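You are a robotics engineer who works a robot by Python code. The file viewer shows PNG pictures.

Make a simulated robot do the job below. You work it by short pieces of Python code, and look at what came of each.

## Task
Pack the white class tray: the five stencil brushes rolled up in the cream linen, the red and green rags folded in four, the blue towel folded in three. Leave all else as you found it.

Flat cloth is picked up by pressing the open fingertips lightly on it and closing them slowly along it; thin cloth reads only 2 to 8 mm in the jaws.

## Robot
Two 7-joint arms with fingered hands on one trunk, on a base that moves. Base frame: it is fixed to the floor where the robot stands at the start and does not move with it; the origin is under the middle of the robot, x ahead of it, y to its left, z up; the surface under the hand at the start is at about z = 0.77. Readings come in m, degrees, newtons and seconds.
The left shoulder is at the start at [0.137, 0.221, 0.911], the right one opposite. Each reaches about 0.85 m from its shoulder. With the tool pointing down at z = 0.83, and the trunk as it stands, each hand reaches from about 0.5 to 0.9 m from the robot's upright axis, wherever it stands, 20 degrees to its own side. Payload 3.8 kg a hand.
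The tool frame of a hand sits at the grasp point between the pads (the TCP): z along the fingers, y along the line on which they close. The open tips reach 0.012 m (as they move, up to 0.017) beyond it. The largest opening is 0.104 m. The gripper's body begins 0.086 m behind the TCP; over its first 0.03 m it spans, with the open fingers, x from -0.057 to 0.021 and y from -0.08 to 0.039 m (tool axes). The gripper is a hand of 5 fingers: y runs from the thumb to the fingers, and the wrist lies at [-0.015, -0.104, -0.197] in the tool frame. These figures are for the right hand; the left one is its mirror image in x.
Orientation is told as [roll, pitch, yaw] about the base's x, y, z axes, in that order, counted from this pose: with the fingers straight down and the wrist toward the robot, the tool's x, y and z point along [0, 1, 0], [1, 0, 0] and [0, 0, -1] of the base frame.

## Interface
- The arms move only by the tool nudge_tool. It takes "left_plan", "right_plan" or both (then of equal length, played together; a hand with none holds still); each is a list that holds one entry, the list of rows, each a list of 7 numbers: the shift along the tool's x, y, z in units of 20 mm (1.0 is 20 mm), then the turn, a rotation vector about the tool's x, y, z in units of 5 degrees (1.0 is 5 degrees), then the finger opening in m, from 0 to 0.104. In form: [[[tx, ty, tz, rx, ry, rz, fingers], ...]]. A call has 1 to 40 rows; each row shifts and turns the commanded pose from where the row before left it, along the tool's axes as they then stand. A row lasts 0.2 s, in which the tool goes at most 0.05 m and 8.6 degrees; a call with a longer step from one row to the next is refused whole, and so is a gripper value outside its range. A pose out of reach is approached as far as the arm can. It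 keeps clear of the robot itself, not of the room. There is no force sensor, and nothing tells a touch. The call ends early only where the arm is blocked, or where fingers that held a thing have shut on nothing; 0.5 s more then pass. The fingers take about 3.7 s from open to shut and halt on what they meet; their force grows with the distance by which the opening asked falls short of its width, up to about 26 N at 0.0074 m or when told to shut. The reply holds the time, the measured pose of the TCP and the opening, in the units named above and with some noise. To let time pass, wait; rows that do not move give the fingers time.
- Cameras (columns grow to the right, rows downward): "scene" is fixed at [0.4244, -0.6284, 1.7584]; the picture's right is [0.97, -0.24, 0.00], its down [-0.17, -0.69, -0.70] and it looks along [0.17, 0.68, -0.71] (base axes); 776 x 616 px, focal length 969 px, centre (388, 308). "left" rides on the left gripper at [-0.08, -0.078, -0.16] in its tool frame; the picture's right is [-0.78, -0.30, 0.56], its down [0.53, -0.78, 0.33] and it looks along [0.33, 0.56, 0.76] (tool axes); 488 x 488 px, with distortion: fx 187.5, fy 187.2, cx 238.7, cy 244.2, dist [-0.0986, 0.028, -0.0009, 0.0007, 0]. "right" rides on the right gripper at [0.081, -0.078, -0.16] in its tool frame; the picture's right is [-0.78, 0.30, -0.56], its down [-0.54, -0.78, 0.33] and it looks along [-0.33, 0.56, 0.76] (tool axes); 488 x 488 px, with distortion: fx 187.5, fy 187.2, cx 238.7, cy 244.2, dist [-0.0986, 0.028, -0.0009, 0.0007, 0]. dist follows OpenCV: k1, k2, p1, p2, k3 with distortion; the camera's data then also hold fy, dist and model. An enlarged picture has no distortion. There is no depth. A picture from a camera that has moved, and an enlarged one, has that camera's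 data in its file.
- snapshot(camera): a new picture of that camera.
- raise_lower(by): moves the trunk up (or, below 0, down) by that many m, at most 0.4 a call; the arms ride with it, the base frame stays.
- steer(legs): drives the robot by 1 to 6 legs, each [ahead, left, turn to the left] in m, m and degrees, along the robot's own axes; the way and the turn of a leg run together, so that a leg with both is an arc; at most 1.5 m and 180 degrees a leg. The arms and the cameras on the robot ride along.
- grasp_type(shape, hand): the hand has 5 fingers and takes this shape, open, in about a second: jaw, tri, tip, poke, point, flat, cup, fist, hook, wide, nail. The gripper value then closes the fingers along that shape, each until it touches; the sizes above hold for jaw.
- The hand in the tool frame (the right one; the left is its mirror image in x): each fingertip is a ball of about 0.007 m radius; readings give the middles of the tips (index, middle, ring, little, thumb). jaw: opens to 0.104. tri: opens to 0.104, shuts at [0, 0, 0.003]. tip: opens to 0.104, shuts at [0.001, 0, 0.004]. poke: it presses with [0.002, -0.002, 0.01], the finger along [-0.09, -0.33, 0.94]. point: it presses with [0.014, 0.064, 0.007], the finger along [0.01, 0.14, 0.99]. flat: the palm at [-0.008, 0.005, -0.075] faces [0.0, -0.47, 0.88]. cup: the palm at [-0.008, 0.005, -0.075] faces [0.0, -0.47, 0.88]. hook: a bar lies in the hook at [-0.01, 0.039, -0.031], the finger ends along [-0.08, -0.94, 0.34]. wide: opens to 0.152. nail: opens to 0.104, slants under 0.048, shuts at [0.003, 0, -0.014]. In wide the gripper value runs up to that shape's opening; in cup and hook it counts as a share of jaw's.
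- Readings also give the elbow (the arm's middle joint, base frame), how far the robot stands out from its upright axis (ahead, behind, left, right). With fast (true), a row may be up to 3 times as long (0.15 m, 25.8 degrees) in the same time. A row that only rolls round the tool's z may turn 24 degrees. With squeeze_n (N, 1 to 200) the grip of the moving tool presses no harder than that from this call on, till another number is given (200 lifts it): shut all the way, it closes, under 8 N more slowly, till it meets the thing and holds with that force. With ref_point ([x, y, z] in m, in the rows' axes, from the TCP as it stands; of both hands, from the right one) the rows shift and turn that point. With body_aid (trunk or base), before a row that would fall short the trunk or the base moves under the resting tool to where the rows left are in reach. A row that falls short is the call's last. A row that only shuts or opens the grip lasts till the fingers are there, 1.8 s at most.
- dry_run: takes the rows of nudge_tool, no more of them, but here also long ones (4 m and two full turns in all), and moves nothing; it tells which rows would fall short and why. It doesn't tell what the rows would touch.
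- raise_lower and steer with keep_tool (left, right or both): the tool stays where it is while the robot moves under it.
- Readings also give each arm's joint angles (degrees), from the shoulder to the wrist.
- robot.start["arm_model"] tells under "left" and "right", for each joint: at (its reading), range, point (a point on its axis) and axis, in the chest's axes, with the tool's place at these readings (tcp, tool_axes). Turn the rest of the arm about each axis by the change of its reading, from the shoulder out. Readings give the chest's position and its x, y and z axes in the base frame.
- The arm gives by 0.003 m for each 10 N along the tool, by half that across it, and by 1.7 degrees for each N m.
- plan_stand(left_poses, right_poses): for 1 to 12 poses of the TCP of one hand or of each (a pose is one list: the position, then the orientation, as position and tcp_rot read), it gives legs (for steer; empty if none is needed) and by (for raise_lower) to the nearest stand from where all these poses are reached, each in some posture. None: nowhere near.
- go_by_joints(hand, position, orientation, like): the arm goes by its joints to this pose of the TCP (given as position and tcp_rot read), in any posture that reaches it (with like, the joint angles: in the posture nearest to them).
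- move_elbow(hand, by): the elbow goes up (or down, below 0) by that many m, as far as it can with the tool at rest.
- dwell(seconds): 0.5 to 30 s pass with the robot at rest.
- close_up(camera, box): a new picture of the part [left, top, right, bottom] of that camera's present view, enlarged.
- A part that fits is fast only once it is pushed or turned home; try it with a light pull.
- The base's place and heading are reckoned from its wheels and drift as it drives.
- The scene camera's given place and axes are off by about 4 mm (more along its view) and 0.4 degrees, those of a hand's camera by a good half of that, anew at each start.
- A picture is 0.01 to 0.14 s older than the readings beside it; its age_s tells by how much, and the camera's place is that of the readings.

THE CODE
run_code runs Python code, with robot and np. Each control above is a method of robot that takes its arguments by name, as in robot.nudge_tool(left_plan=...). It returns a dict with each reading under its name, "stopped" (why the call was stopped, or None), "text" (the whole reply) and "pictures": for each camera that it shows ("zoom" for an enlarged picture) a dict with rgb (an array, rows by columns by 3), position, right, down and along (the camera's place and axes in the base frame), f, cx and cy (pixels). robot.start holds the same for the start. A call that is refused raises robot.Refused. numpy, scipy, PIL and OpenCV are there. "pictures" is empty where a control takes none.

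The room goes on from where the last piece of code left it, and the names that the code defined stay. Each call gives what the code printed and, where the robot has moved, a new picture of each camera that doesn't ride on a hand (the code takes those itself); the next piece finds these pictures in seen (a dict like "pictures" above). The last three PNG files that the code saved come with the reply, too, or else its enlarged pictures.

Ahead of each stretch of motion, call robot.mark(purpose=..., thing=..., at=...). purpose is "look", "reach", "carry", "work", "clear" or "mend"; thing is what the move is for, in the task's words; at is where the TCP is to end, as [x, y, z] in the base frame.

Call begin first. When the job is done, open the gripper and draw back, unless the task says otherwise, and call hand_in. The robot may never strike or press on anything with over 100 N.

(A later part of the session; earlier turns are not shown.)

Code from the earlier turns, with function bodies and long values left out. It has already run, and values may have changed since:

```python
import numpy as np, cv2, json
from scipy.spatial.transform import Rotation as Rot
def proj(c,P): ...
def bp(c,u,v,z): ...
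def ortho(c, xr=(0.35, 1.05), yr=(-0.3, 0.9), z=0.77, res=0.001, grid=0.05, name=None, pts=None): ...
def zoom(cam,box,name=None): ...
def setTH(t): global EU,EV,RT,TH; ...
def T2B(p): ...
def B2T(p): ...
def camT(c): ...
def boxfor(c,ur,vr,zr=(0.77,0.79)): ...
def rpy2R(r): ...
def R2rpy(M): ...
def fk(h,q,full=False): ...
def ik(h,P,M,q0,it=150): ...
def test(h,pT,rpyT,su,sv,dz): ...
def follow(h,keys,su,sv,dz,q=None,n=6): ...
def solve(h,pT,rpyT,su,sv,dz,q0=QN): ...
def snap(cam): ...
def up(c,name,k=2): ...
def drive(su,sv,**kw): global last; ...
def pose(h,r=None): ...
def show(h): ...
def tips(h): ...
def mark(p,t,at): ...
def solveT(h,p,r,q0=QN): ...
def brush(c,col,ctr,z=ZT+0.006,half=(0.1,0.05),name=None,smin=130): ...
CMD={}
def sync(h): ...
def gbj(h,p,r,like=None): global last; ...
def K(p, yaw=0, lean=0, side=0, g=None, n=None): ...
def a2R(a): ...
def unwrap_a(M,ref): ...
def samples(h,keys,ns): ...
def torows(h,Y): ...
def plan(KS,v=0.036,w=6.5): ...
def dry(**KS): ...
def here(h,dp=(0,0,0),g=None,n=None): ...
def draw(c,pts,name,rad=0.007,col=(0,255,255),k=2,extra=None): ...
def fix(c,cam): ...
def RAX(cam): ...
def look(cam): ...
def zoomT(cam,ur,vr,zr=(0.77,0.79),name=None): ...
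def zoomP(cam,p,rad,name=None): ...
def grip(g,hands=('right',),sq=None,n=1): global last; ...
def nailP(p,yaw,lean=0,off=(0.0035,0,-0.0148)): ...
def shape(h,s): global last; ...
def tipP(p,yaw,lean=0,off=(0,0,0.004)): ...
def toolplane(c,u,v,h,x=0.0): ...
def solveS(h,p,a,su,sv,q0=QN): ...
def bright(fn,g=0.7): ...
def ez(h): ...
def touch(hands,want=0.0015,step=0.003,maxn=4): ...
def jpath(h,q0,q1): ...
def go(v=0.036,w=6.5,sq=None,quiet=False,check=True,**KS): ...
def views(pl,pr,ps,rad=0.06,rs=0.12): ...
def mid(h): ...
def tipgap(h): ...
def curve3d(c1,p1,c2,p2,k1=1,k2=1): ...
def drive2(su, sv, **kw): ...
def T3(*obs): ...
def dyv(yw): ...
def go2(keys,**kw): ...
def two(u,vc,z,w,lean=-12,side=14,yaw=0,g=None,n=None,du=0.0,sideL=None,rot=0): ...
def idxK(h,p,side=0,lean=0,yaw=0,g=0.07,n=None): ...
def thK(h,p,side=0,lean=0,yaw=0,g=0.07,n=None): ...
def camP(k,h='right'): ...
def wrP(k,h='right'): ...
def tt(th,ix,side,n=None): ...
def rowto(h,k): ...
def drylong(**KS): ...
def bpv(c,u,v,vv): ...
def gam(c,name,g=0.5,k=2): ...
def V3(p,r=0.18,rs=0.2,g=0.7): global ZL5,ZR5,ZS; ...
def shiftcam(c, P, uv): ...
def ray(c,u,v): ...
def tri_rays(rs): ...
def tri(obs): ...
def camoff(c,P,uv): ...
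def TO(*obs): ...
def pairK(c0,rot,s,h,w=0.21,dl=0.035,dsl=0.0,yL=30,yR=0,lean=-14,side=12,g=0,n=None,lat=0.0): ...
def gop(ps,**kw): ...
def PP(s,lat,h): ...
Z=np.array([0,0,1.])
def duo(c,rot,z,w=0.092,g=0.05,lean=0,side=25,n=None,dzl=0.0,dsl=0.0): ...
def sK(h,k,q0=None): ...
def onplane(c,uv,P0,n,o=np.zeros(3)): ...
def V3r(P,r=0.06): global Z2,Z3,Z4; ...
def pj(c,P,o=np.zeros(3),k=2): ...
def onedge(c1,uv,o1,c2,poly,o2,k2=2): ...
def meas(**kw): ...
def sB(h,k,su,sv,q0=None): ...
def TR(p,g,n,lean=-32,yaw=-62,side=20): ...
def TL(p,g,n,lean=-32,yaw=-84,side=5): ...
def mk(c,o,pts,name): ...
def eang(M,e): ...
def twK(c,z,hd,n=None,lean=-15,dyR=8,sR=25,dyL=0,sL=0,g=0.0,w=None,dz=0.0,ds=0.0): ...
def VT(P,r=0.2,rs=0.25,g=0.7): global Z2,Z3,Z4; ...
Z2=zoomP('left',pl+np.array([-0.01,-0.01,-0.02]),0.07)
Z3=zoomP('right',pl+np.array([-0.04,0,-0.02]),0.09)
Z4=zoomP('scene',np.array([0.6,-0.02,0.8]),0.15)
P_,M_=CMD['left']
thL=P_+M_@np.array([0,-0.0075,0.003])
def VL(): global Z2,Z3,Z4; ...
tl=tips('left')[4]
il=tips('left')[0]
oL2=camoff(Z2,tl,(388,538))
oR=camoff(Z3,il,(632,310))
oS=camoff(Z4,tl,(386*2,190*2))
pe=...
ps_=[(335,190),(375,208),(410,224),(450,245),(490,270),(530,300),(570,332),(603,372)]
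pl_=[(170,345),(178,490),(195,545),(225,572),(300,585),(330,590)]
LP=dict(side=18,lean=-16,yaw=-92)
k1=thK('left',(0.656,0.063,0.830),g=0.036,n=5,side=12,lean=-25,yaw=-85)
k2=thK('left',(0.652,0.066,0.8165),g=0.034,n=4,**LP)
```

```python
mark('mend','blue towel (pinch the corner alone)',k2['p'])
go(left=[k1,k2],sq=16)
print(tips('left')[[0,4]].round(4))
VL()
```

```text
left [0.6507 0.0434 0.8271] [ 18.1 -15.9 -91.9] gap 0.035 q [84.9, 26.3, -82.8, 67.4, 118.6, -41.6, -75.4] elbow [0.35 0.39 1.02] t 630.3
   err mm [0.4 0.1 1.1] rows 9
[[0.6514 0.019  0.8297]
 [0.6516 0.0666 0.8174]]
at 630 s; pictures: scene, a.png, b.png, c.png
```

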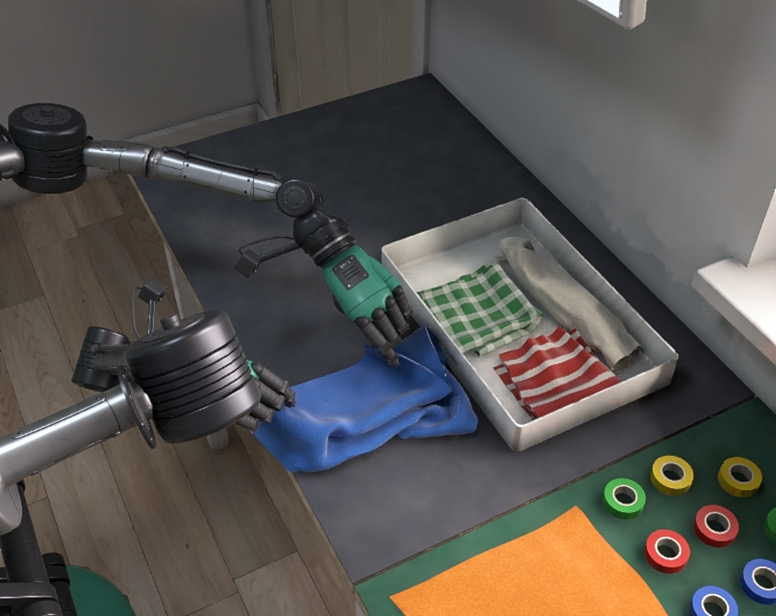

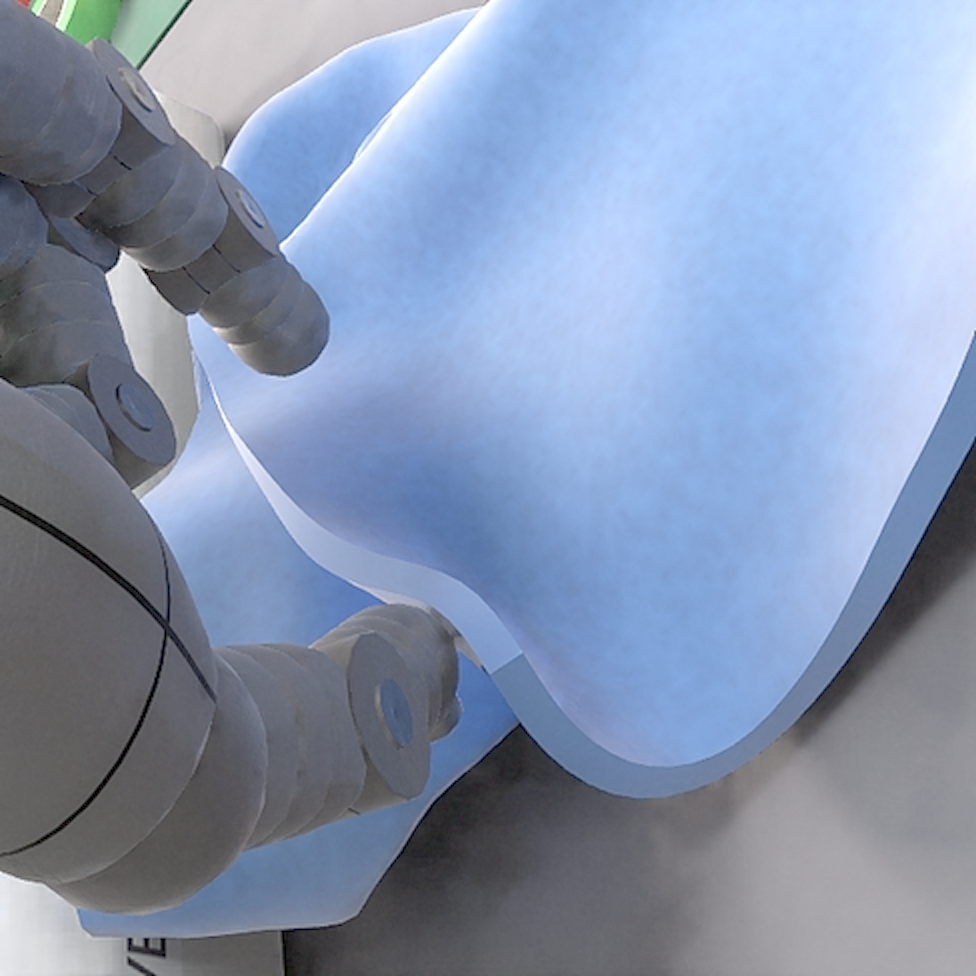

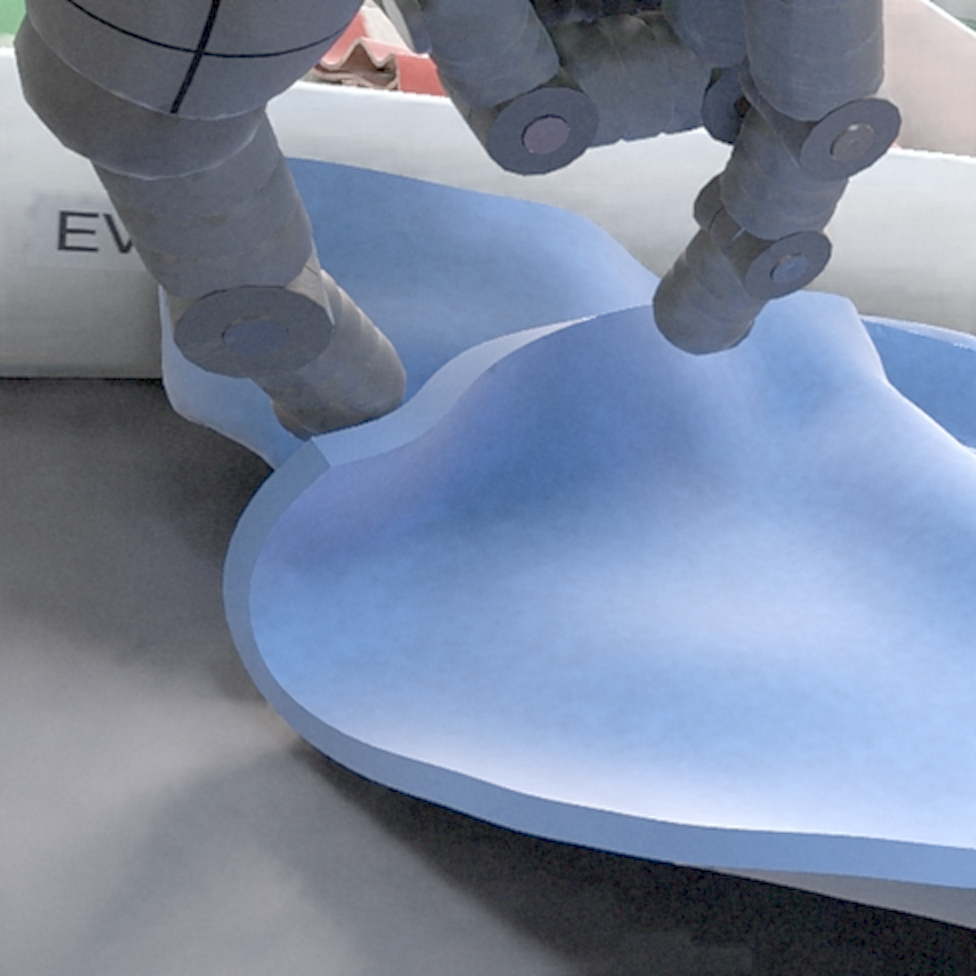

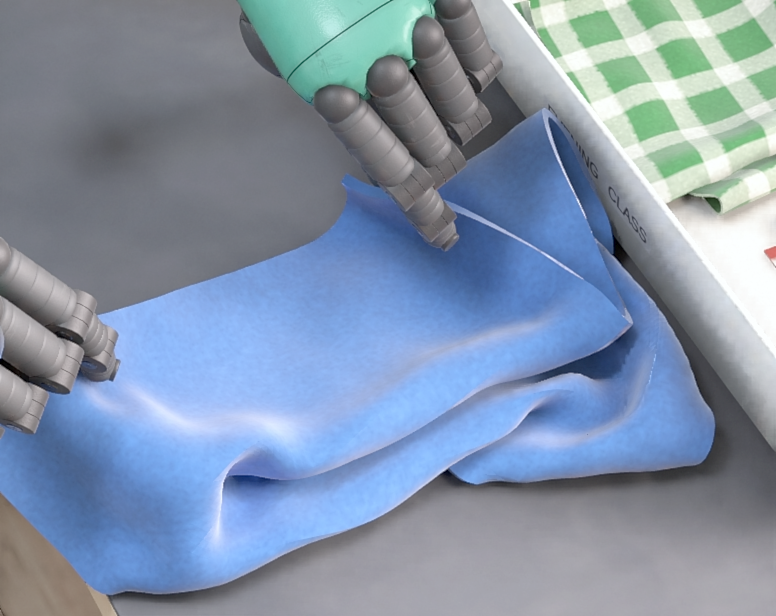

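```python
tl=tips('left')[4];il=tips('left')[0]
oL2=camoff(Z2,tl,(397,666));oR=(camoff(Z3,il,(702,305))+camoff(Z3,tl,(342,378)))/2;oS=camoff(Z4,il,(437*2,230*2));print(oL2.round(4),oR.round(4),oS.round(4))
meas(Ptop=((522,654),(330,466),(342,184)),Pbot=((492,674),(312,438),(347,176)))
pe=[(330,466),(375,455),(420,436),(450,410),(480,375),(520,348),(570,323),(620,310),(655,305)]
for uv in [(490,612),(460,580),(400,562),(340,540),(290,500),(250,455),(220,410)]: print('side edge',uv,onedge(Z2,uv,oL2,Z3,pe,oR))
pe=[(330,466),(290,490),(262,530),(250,580),(254,630),(275,675),(320,718),(400,752),(500,788),(600,810),(700,825),(976,845)]
for uv in [(545,690),(580,735),(630,762),(690,762),(750,730),(810,660),(880,540),(950,385)]: print('end edge',uv,onedge(Z2,uv,oL2,Z3,pe,oR))
```

```text
[0.0005 0.0002 0.0004] [0.0037 0.0062 0.0018] [0.0029 0.0028 0.0034]
Ptop (array([0.6359, 0.072 , 0.8126]), array([0.0001, 0.0001, 0.0001]))
Pbot (array([0.6389, 0.0733, 0.8148]), array([0.0002, 0.0002, 0.0002]))
side edge (490, 612) (array([0.6396, 0.0648, 0.8125]), np.float64(0.3))
side edge (460, 580) (array([0.6426, 0.059 , 0.8134]), np.float64(0.4))
side edge (400, 562) (array([0.6528, 0.0506, 0.8133]), np.float64(0.2))
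side edge (340, 540) (array([0.6627, 0.0417, 0.8145]), np.float64(0.2))
side edge (290, 500) (array([0.6704, 0.0309, 0.8163]), np.float64(0.2))
side edge (250, 455) (array([0.6793, 0.0172, 0.8163]), np.float64(0.1))
side edge (220, 410) (array([0.6808, 0.009 , 0.8202]), np.float64(22.6))
end edge (545, 690) (array([ 0.852 , -0.0851,  0.5818]), np.float64(0.0))
end edge (580, 735) (array([ 0.7678, -0.0126,  0.6624]), np.float64(0.0))
end edge (630, 762) (array([0.6457, 0.0753, 0.7882]), np.float64(0.1))
end edge (690, 762) (array([0.6499, 0.0701, 0.772 ]), np.float64(6.0))
end edge (750, 730) (array([0.6297, 0.0781, 0.7852]), np.float64(14.0))
end edge (810, 660) (array([0.6135, 0.0798, 0.7936]), np.float64(0.0))
end edge (880, 540) (array([0.6005, 0.073 , 0.7938]), np.float64(0.1))
end edge (950, 385) (array([0.5604, 0.1037, 0.8508]), np.float64(0.1))
at 630 s; pictures: none, as the robot has not moved
```

```python
k1=thK('left',(0.657,0.085,0.822),g=0.038,n=3,side=15,lean=-22,yaw=-88);k2=thK('left',(0.658,0.104,0.797),g=0.045,n=4,side=10,lean=-36,yaw=-82)
mark('mend','blue towel (pinch the corner alone)',k2['p'])
go(left=[k1,k2],sq=16)
print(tips('left')[[0,4]].round(4))
def VL(P=None,r=0.06):
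    global Z2,Z3,Z4
    P=np.array(P,float)
    Z2=zoomP('left',P,r);gam(Z2,'a.png',0.5,2)
    Z3=zoomP('right',P,r*1.1);gam(Z3,'b.png',0.5,2)
    Z4=zoomP('scene',P+np.array([-0.02,-0.02,0]),0.12);gam(Z4,'c.png',0.7,1)
VL((0.65,0.07,0.80))
```

```text
left [0.661  0.0815 0.8175] [ 10.2 -36.2 -82. ] gap 0.0445 q [69.0, 29.0, -64.6, 61.4, 135.2, -45.2, -91.5] elbow [0.31 0.41 0.97] t 632.2
   err mm [ 0.4 -0.1  0.5] rows 7
[[0.6647 0.0561 0.8315]
 [0.658  0.1032 0.7966]]
at 632 s; pictures: scene, a.png, b.png, c.png
```

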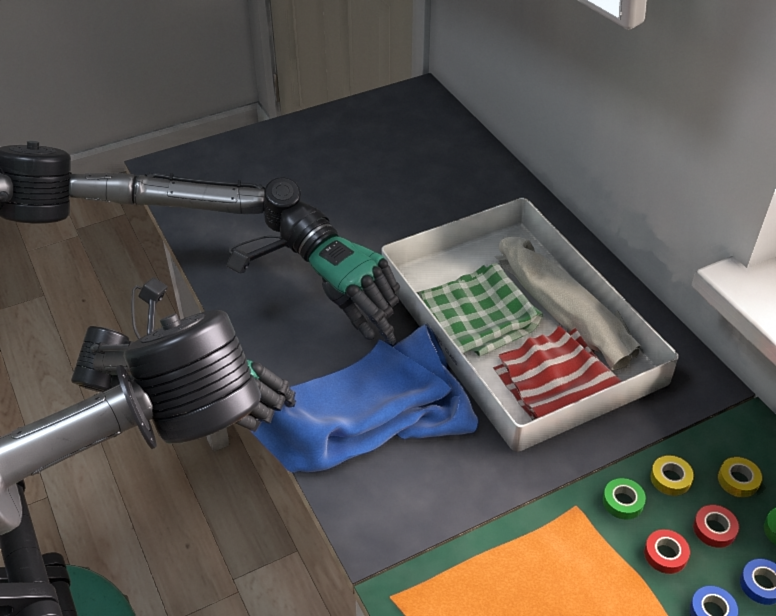

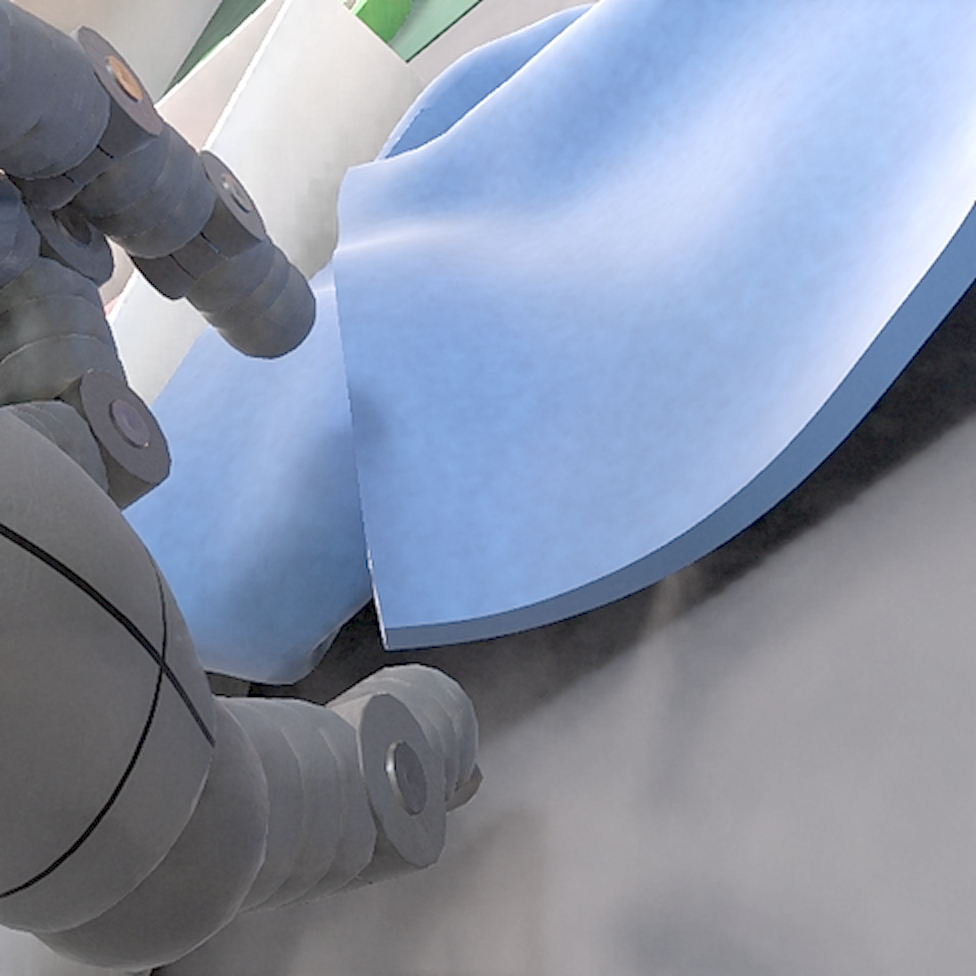

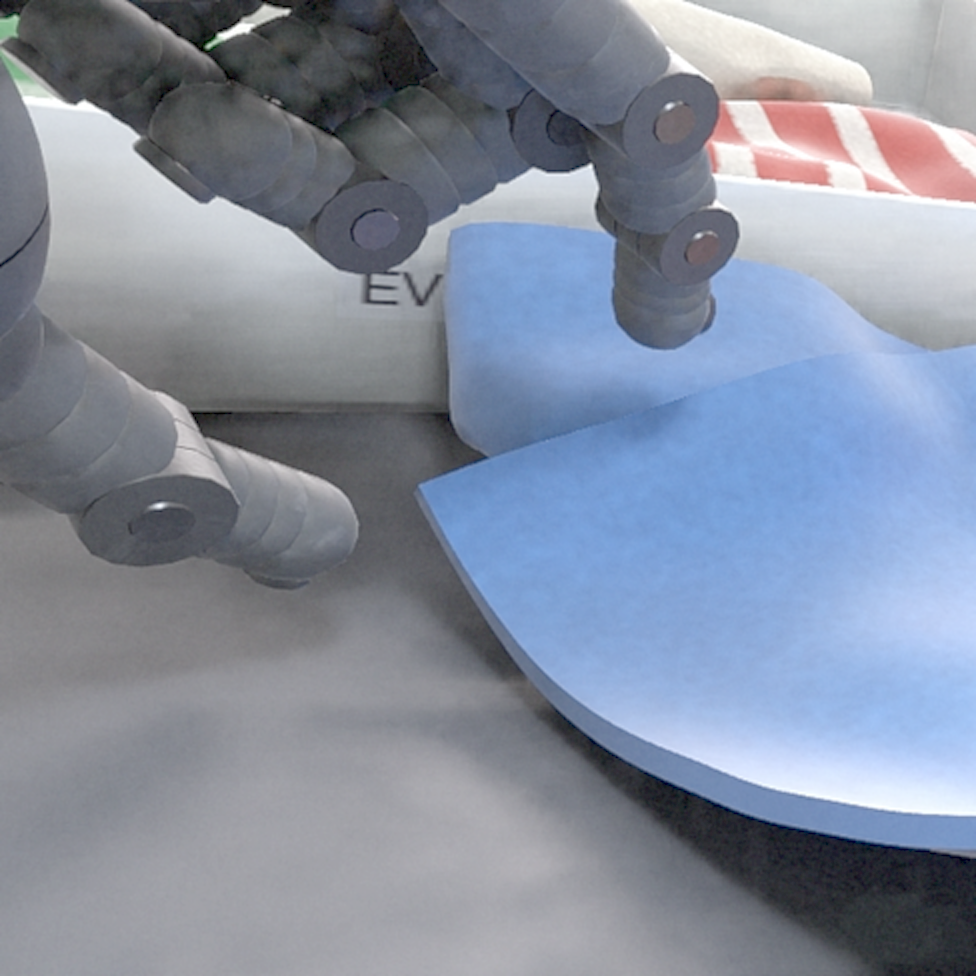

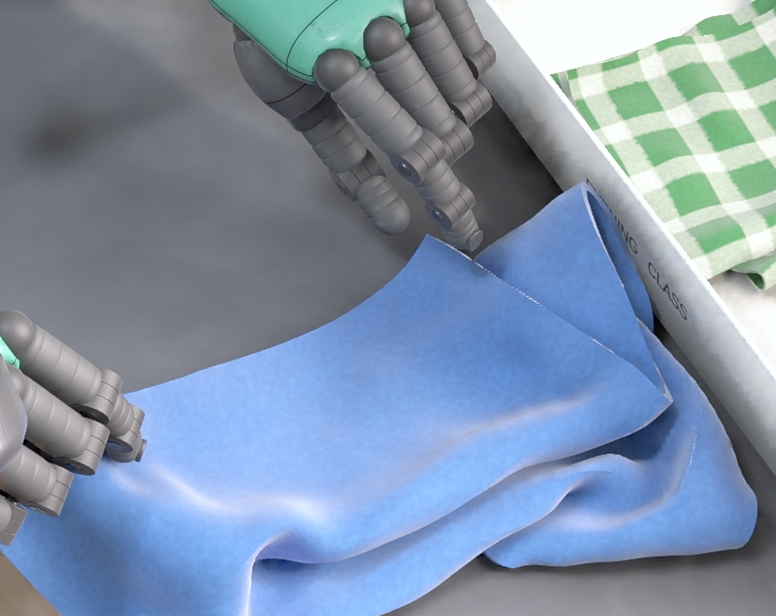

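```python
tl=tips('left')[4];il=tips('left')[0]
oL2=camoff(Z2,tl,(413,728));oR=(camoff(Z3,il,(661,300))+camoff(Z3,tl,(303,528)))/2;oS=camoff(Z4,tl,(388*2,212*2));print(oL2.round(4),oR.round(4),oS.round(4))
meas(Ptop=((386,628),(420,485),(427,234)))
pS=[(427,234),(410,258),(390,280),(360,303),(320,326),(270,348),(200,371),(130,393)]
for uv in [(450,622),(520,608),(590,585),(660,550),(730,500),(800,430),(880,330),(970,210)]: print('end edge',uv,onedge(Z2,uv,oL2,Z4,pS,oS,1))
pS=[(427,234),(475,262),(540,303),(600,342),(670,400)]
for uv in [(372,560),(358,460),(345,360),(335,260)]: print('side edge',uv,onedge(Z2,uv,oL2,Z4,pS,oS,1))
for uv in [(300,682),(335,632),(372,598)]: print('lobe rim',uv,[onplane(Z2,uv,np.array([0,0,z]),Z,oL2).round(3).tolist() for z in (0.78,0.787)])
print('lobe rim S',[onplane(Z4,(476*2,258*2),np.array([0,0,z]),Z,oS).round(3).tolist() for z in (0.78,0.787,0.794)])
```

```text
[0.0003 0.0001 0.0003] [0.0038 0.0073 0.0031] [0.003  0.0011 0.0021]
Ptop (array([0.6669, 0.0854, 0.7976]), array([0.0003, 0.0008, 0.001 ]))
end edge (450, 622) (array([0.6611, 0.0833, 0.7928]), np.float64(0.0))
end edge (520, 608) (array([0.6536, 0.0811, 0.7884]), np.float64(0.3))
end edge (590, 585) (array([0.6454, 0.0787, 0.7849]), np.float64(0.0))
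end edge (660, 550) (array([0.6357, 0.0765, 0.7834]), np.float64(0.2))
end edge (730, 500) (array([0.6253, 0.0738, 0.7832]), np.float64(0.0))
end edge (800, 430) (array([0.6138, 0.0704, 0.785 ]), np.float64(0.0))
end edge (880, 330) (array([0.5998, 0.0661, 0.7888]), np.float64(0.3))
end edge (970, 210) (array([0.5845, 0.0617, 0.7937]), np.float64(0.0))
side edge (372, 560) (array([0.6648, 0.08  , 0.8041]), np.float64(3.7))
side edge (358, 460) (array([0.6605, 0.0721, 0.8131]), np.float64(2.2))
side edge (345, 360) (array([0.656 , 0.064 , 0.8221]), np.float64(0.2))
side edge (335, 260) (array([0.6702, 0.0308, 0.8223]), np.float64(0.0))
lobe rim (300, 682) [[0.715, 0.061, 0.78], [0.703, 0.071, 0.787]]
lobe rim (335, 632) [[0.709, 0.054, 0.78], [0.697, 0.064, 0.787]]
lobe rim (372, 598) [[0.701, 0.05, 0.78], [0.69, 0.061, 0.787]]
lobe rim S [[0.685, 0.078, 0.78], [0.682, 0.072, 0.787], [0.679, 0.067, 0.794]]
at 632 s; pictures: none, as the robot has not moved
```

```python
LP=dict(side=13,lean=-40,yaw=-88)
ks=[thK('left',(0.672,0.097,0.7875),g=0.045,n=3,**LP),thK('left',(0.6715,0.080,0.786),g=0.045,n=3,**LP),thK('left',(0.661,0.068,0.7865),g=0.04,n=3,**LP)]
print(camP(ks[-1],'left'),wrP(ks[-1],'left'))
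mark('mend','blue towel (pinch the corner alone)',ks[-1]['p'])
go(left=ks,sq=16)
print(tips('left')[[0,4]].round(4))
VL((0.66,0.065,0.795),0.05)
```

```text
[0.54097522 0.19294932 0.86174606] [0.62415135 0.25286055 0.88919374]
left [0.6611 0.0489 0.8071] [ 13.1 -39.7 -88. ] gap 0.0394 q [68.4, 21.7, -63.1, 52.2, 139.2, -50.2, -101.4] elbow [0.32 0.37 0.96] t 634.4
   err mm [0.1 0.1 0.7] rows 9
[[0.6627 0.0251 0.8207]
 [0.6609 0.0685 0.7882]]
at 634 s; pictures: scene, a.png, b.png, c.png
```

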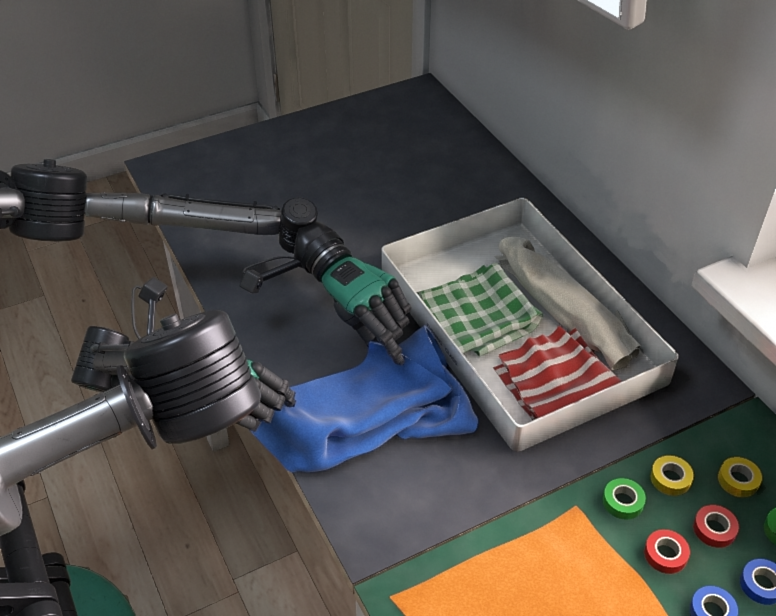

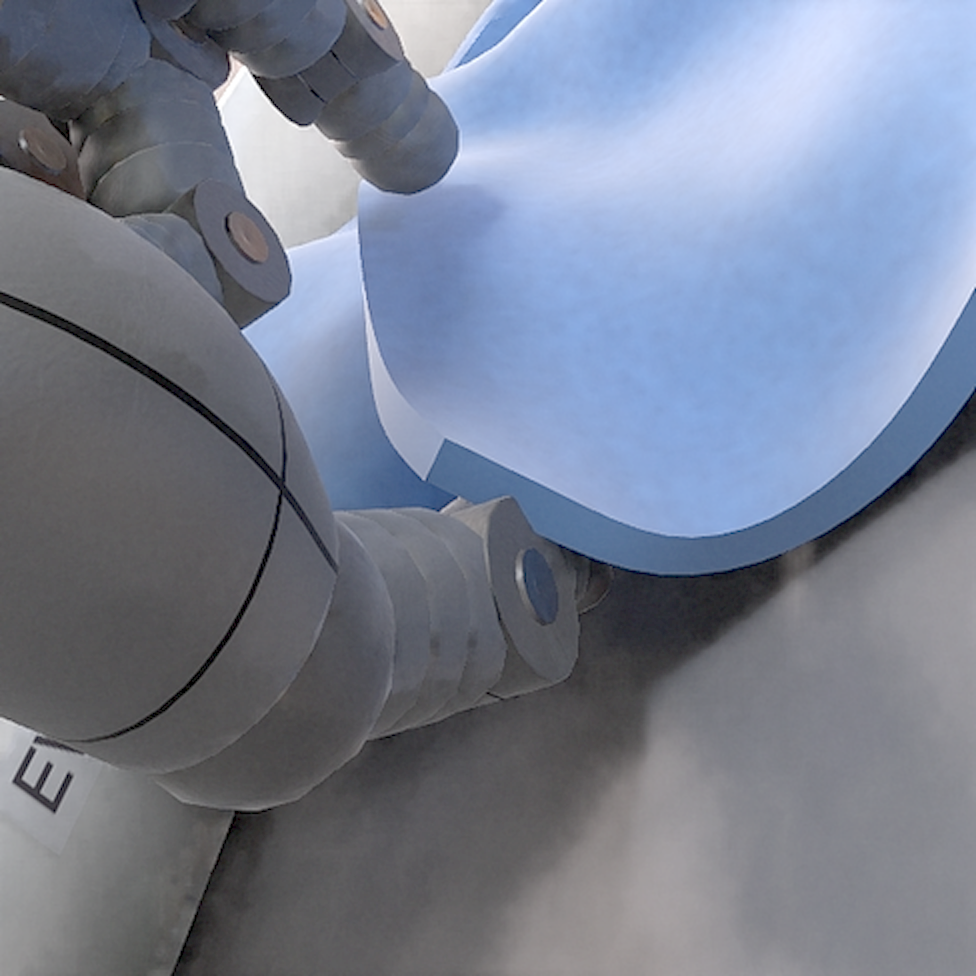

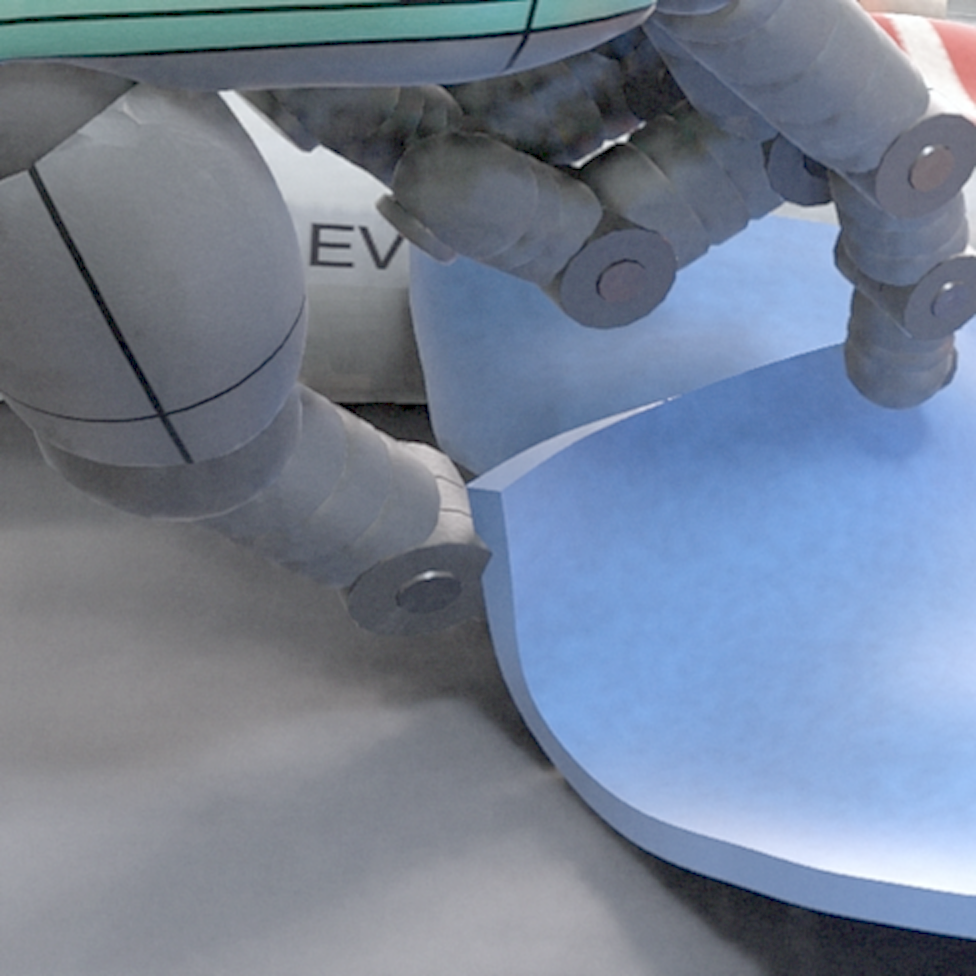

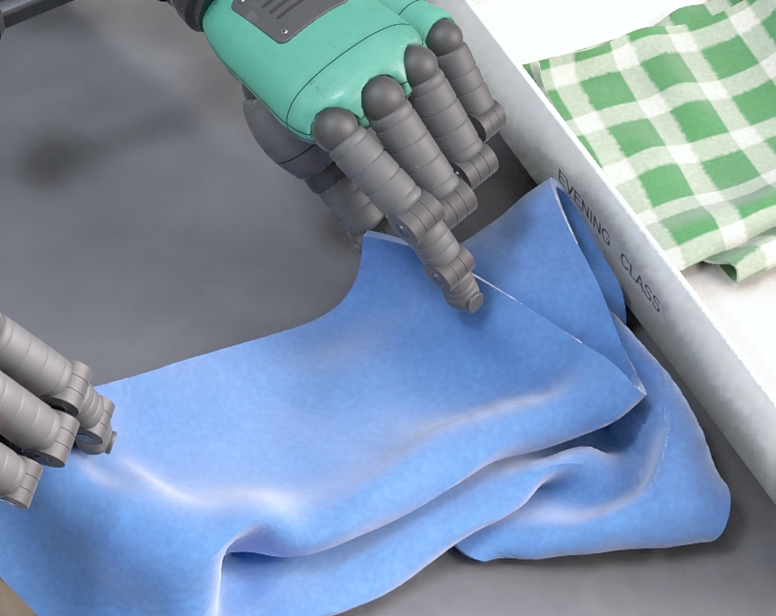

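```python
Mc=CMD['left'][1];ax=Mc@np.array([0,0.44,0.90]);ax/=np.linalg.norm(ax)
best=None
for sg in (1,-1):
    Mn=Rot.from_rotvec(ax*np.radians(28*sg)).as_matrix()@Mc
    if best is None or Mn[0,1]<best[0,1]: best=Mn
aN=R2rpy(best);print(aN,best[:,1])
LP=dict(side=aN[0],lean=aN[1],yaw=aN[2])
ks=[thK('left',(0.658,0.066,0.791),g=0.030,n=6,**LP)]
print(camP(ks[-1],'left'),wrP(ks[-1],'left'),(ks[0]['p']+best@np.array([0,0.0225,0.004])).round(4))
mark('mend','blue towel (pinch the corner alone)',ks[-1]['p'])
go(left=ks,sq=16)
print(tips('left')[[0,4]].round(4))
VL((0.655,0.06,0.80),0.05)
```

```text
[  40.98360208  -28.35336713 -115.07592188] [-0.37297557 -0.7970894   0.47490811]
[0.54056434 0.21153882 0.82617906] [0.6122166  0.25093034 0.89381974] [0.6417 0.0295 0.8117]
left [0.6486 0.0494 0.8048] [  41.3  -28.2 -115.2] gap 0.0306 q [65.4, 23.6, -59.5, 58.3, 132.1, -53.6, -124.1] elbow [0.32 0.38 0.95] t 636.0
   err mm [ 0.3 -0.5  1.1] rows 6
[[0.6425 0.0298 0.8124]
 [0.6581 0.066  0.7918]]
at 636 s; pictures: scene, a.png, b.png, c.png
```

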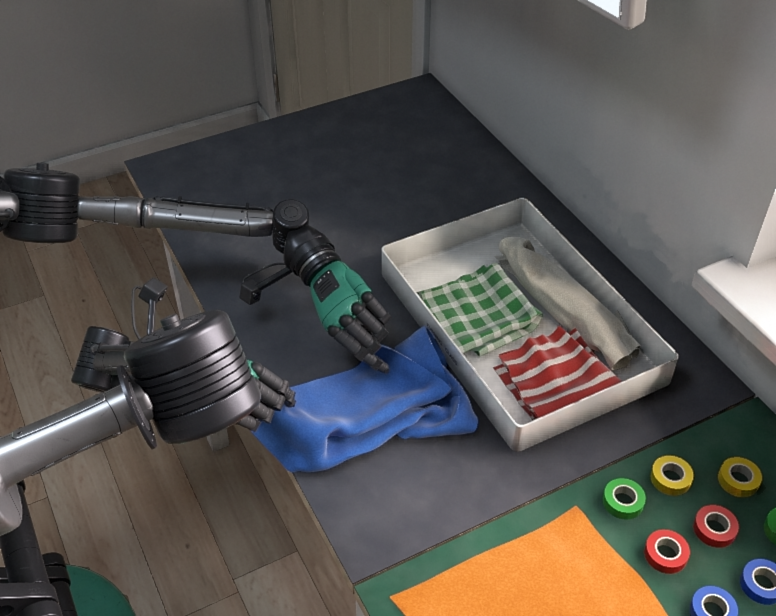

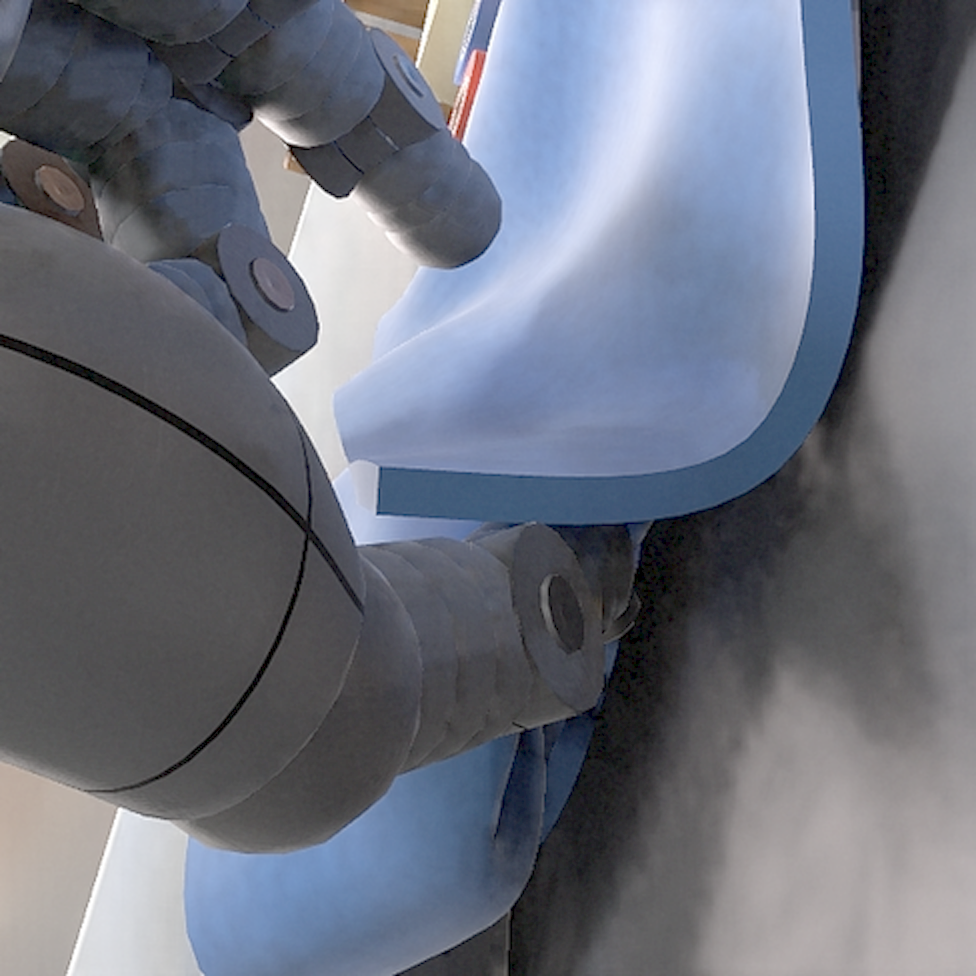

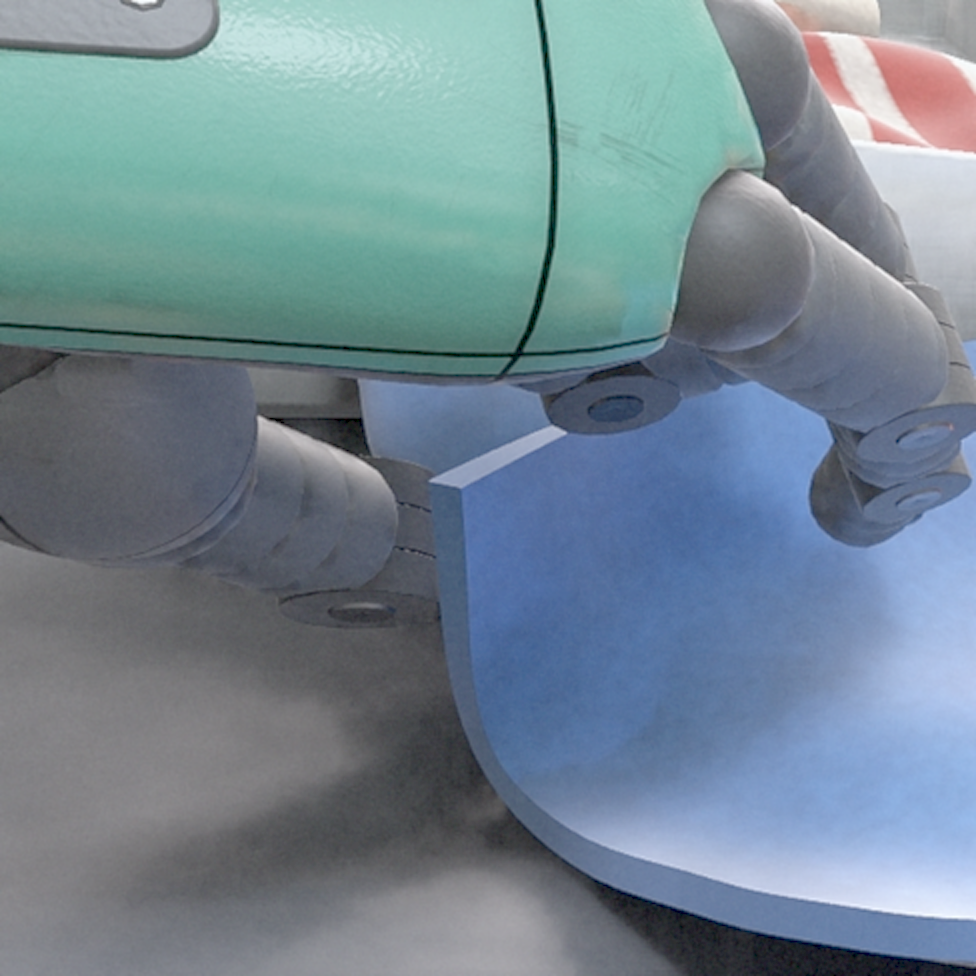

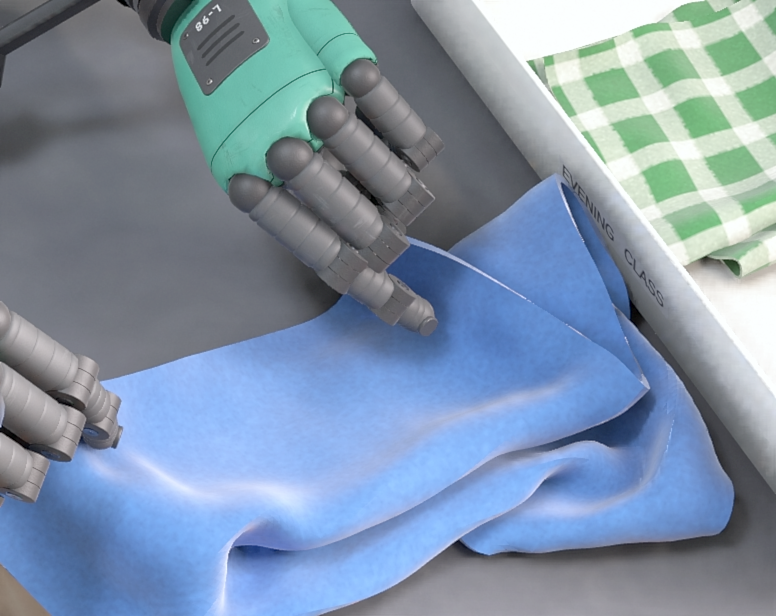

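```python
ks=[thK('left',(0.656,0.067,0.7935),g=0.016,n=3,**LP),thK('left',(0.6525,0.070,0.802),g=0.012,n=2,**LP),thK('left',(0.6515,0.0705,0.804),g=0.0,n=3,**LP),thK('left',(0.6515,0.0705,0.804),g=0.0,n=2,**LP)]
mark('mend','blue towel (pinch the corner alone)',ks[-1]['p'])
go(left=ks,sq=16)
print(tips('left')[[0,4]].round(4))
VL((0.65,0.06,0.80),0.05)
```

```text
left [0.6476 0.0666 0.8104] [  41.2  -28.2 -115.2] gap 0.0054 q [66.1, 26.6, -60.6, 60.3, 134.2, -54.1, -124.0] elbow [0.31 0.4  0.95] t 638.5
   err mm [0.2 0.2 0.8] rows 10
[[0.6451 0.0593 0.8103]
 [0.6526 0.0718 0.8063]]
at 638 s; pictures: scene, a.png, b.png, c.png
```

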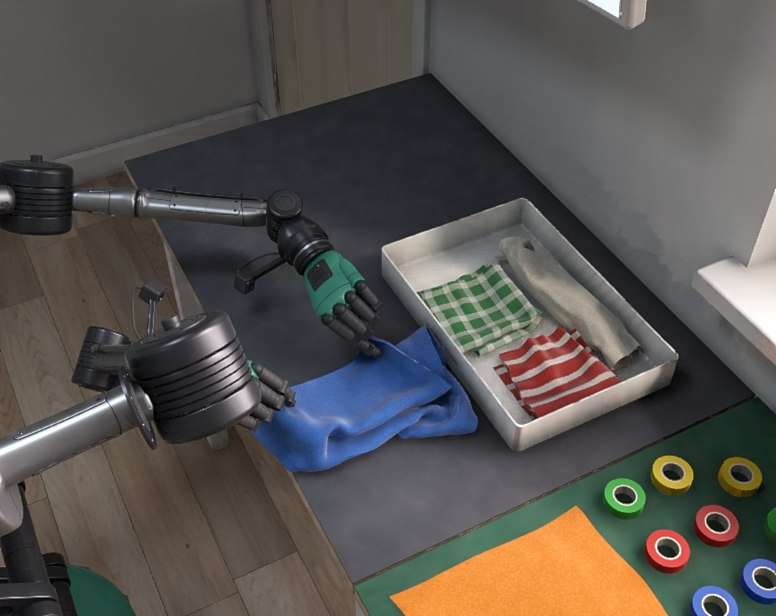

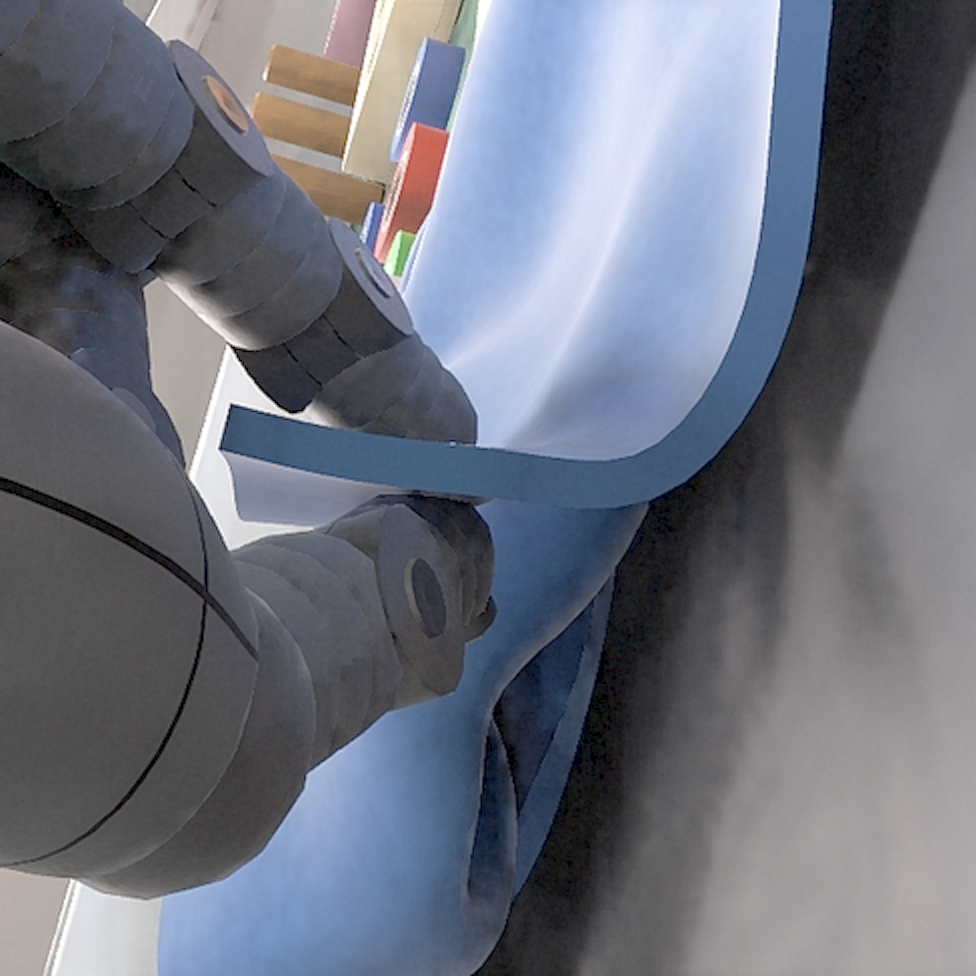

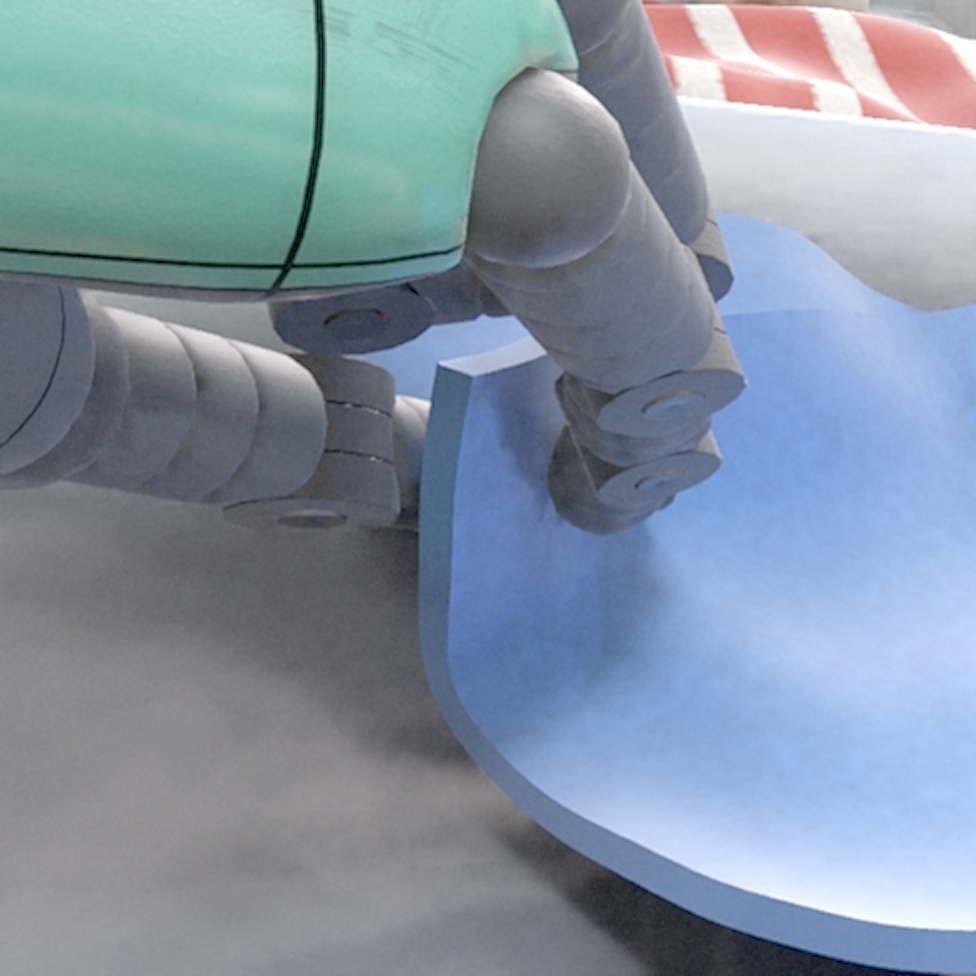

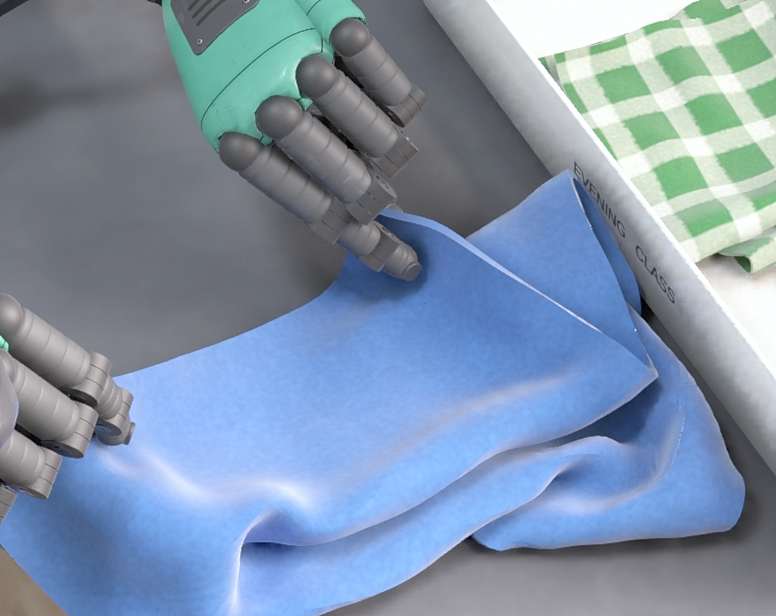

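```python
pl,Ml=pose('left')
q=[Ml.T@(onplane(Z2,uv,pl+Ml[:,1]*0.000,Ml[:,1],oL2)-pl) for uv in [(225,427),(330,450),(440,467),(560,482)]]
print(np.round(q,4));d=q[0]-q[2];print('edge angle',np.degrees(np.arctan2(d[2],d[0])))
WT=0.175
```

```text
[[ 0.0012 -0.     -0.0263]
 [-0.0005 -0.     -0.0121]
 [-0.0034 -0.      0.0034]
 [-0.0075 -0.      0.0217]]
edge angle -81.28752699093077
at 638 s; pictures: none, as the robot has not moved
```

```python
Pc,r=TO((Z2,(225,427),oL2),(Z3,(455,370),oR));print(Pc,r,(Ml.T@(Pc-pl)).round(4))
pe=[(455,370),(443,450),(435,550),(435,650),(450,715),(490,775),(560,835),(660,890)]
for uv in [(330,450),(440,467),(560,482),(640,478),(700,430),(750,350)]:
    p,e=onedge(Z2,uv,oL2,Z3,pe,oR);print(uv,p,e,(Ml.T@(p-pl)).round(4))
p,e=onedge(Z3,(535,352),oR,Z2,[(225,440),(235,490),(240,520)],oL2);print('side',p,e,(Ml.T@(p-pl)).round(4))
for uv in [(400,213),(440,225),(470,245)]:
    p=onplane(Z4,(uv[0]*2,uv[1]*2),pl,Ml[:,1],oS);print('side S',p.round(4),(Ml.T@(p-pl)).round(4))
```

```text
[0.6371 0.0817 0.8284] [0.0002 0.0002] [ 0.0014  0.0004 -0.0257]
(330, 450) [0.6365 0.0818 0.8188] 0.9 [-0.0047 -0.004  -0.0197]
(440, 467) [0.635  0.0819 0.8087] 0.8 [-0.0118 -0.0083 -0.0137]
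(560, 482) [0.6334 0.0815 0.7978] 0.6 [-0.0194 -0.0126 -0.0069]
(640, 478) [0.6311 0.0807 0.7908] 0.3 [-0.0253 -0.0144 -0.0028]
(700, 430) [0.6252 0.0796 0.7871] 0.3 [-0.0322 -0.013  -0.0023]
(750, 350) [0.617  0.0774 0.7851] 0.0 [-0.04   -0.0091 -0.0033]
side [0.6451 0.0708 0.8269] 14.6 [ 0.0074  0.0054 -0.0146]
side S [0.6525 0.0702 0.8204] [ 0.0097 -0.     -0.0067]
side S [0.6655 0.0612 0.8156] [ 0.0178 -0.      0.0077]
side S [0.6744 0.0525 0.808 ] [ 0.0209 -0.      0.022 ]
at 638 s; pictures: none, as the robot has not moved
```

```python
ps=[twK((0.575,0.032),0.865,-68,lean=-29,dyR=19,sR=22,sL=26,dyL=-30,n=5,w=0.168,dz=-0.01),
    twK((0.585,0.025),0.98,-56,lean=-23,dyR=16,sR=24,sL=4,dyL=-14,n=6,w=0.172),
    twK((0.595,0.02),1.10,-38,lean=-18,dyR=11,sR=28,sL=-16,dyL=-4,n=6),
    twK((0.60,0.02),1.17,-20,lean=-16,dyR=7,sR=30,sL=-27,dyL=0,n=5)]
drylong(left=[p[0] for p in ps],right=[p[1] for p in ps])
mark('carry','blue towel',ps[-1][1]['p'])
gop(ps,sq=16)
VT(np.array([0.6,0.0,0.97]),r=0.2,rs=0.28)
```

```text
every row is in reach
left [0.6342 0.104  1.1775] [-27.1 -16.2 -20. ] gap 0.0044 q [130.2, 40.7, -94.9, 84.3, 109.4, -46.9, 32.1] elbow [0.29 0.46 1.21] t 643.5
   err mm [ 0.3 -0.3  0.5] rows 22
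right [ 0.57   -0.0618  1.171 ] [ 30.2 -16.3 -13. ] gap 0.0105 q [143.3, 59.3, -101.7, 115.2, 76.9, -58.9, 83.4] elbow [ 0.21 -0.39  1.21] t 643.5
   err mm [-0.   0.4  1. ] rows 22
at 647 s; pictures: scene, a.png, b.png, c.png
```

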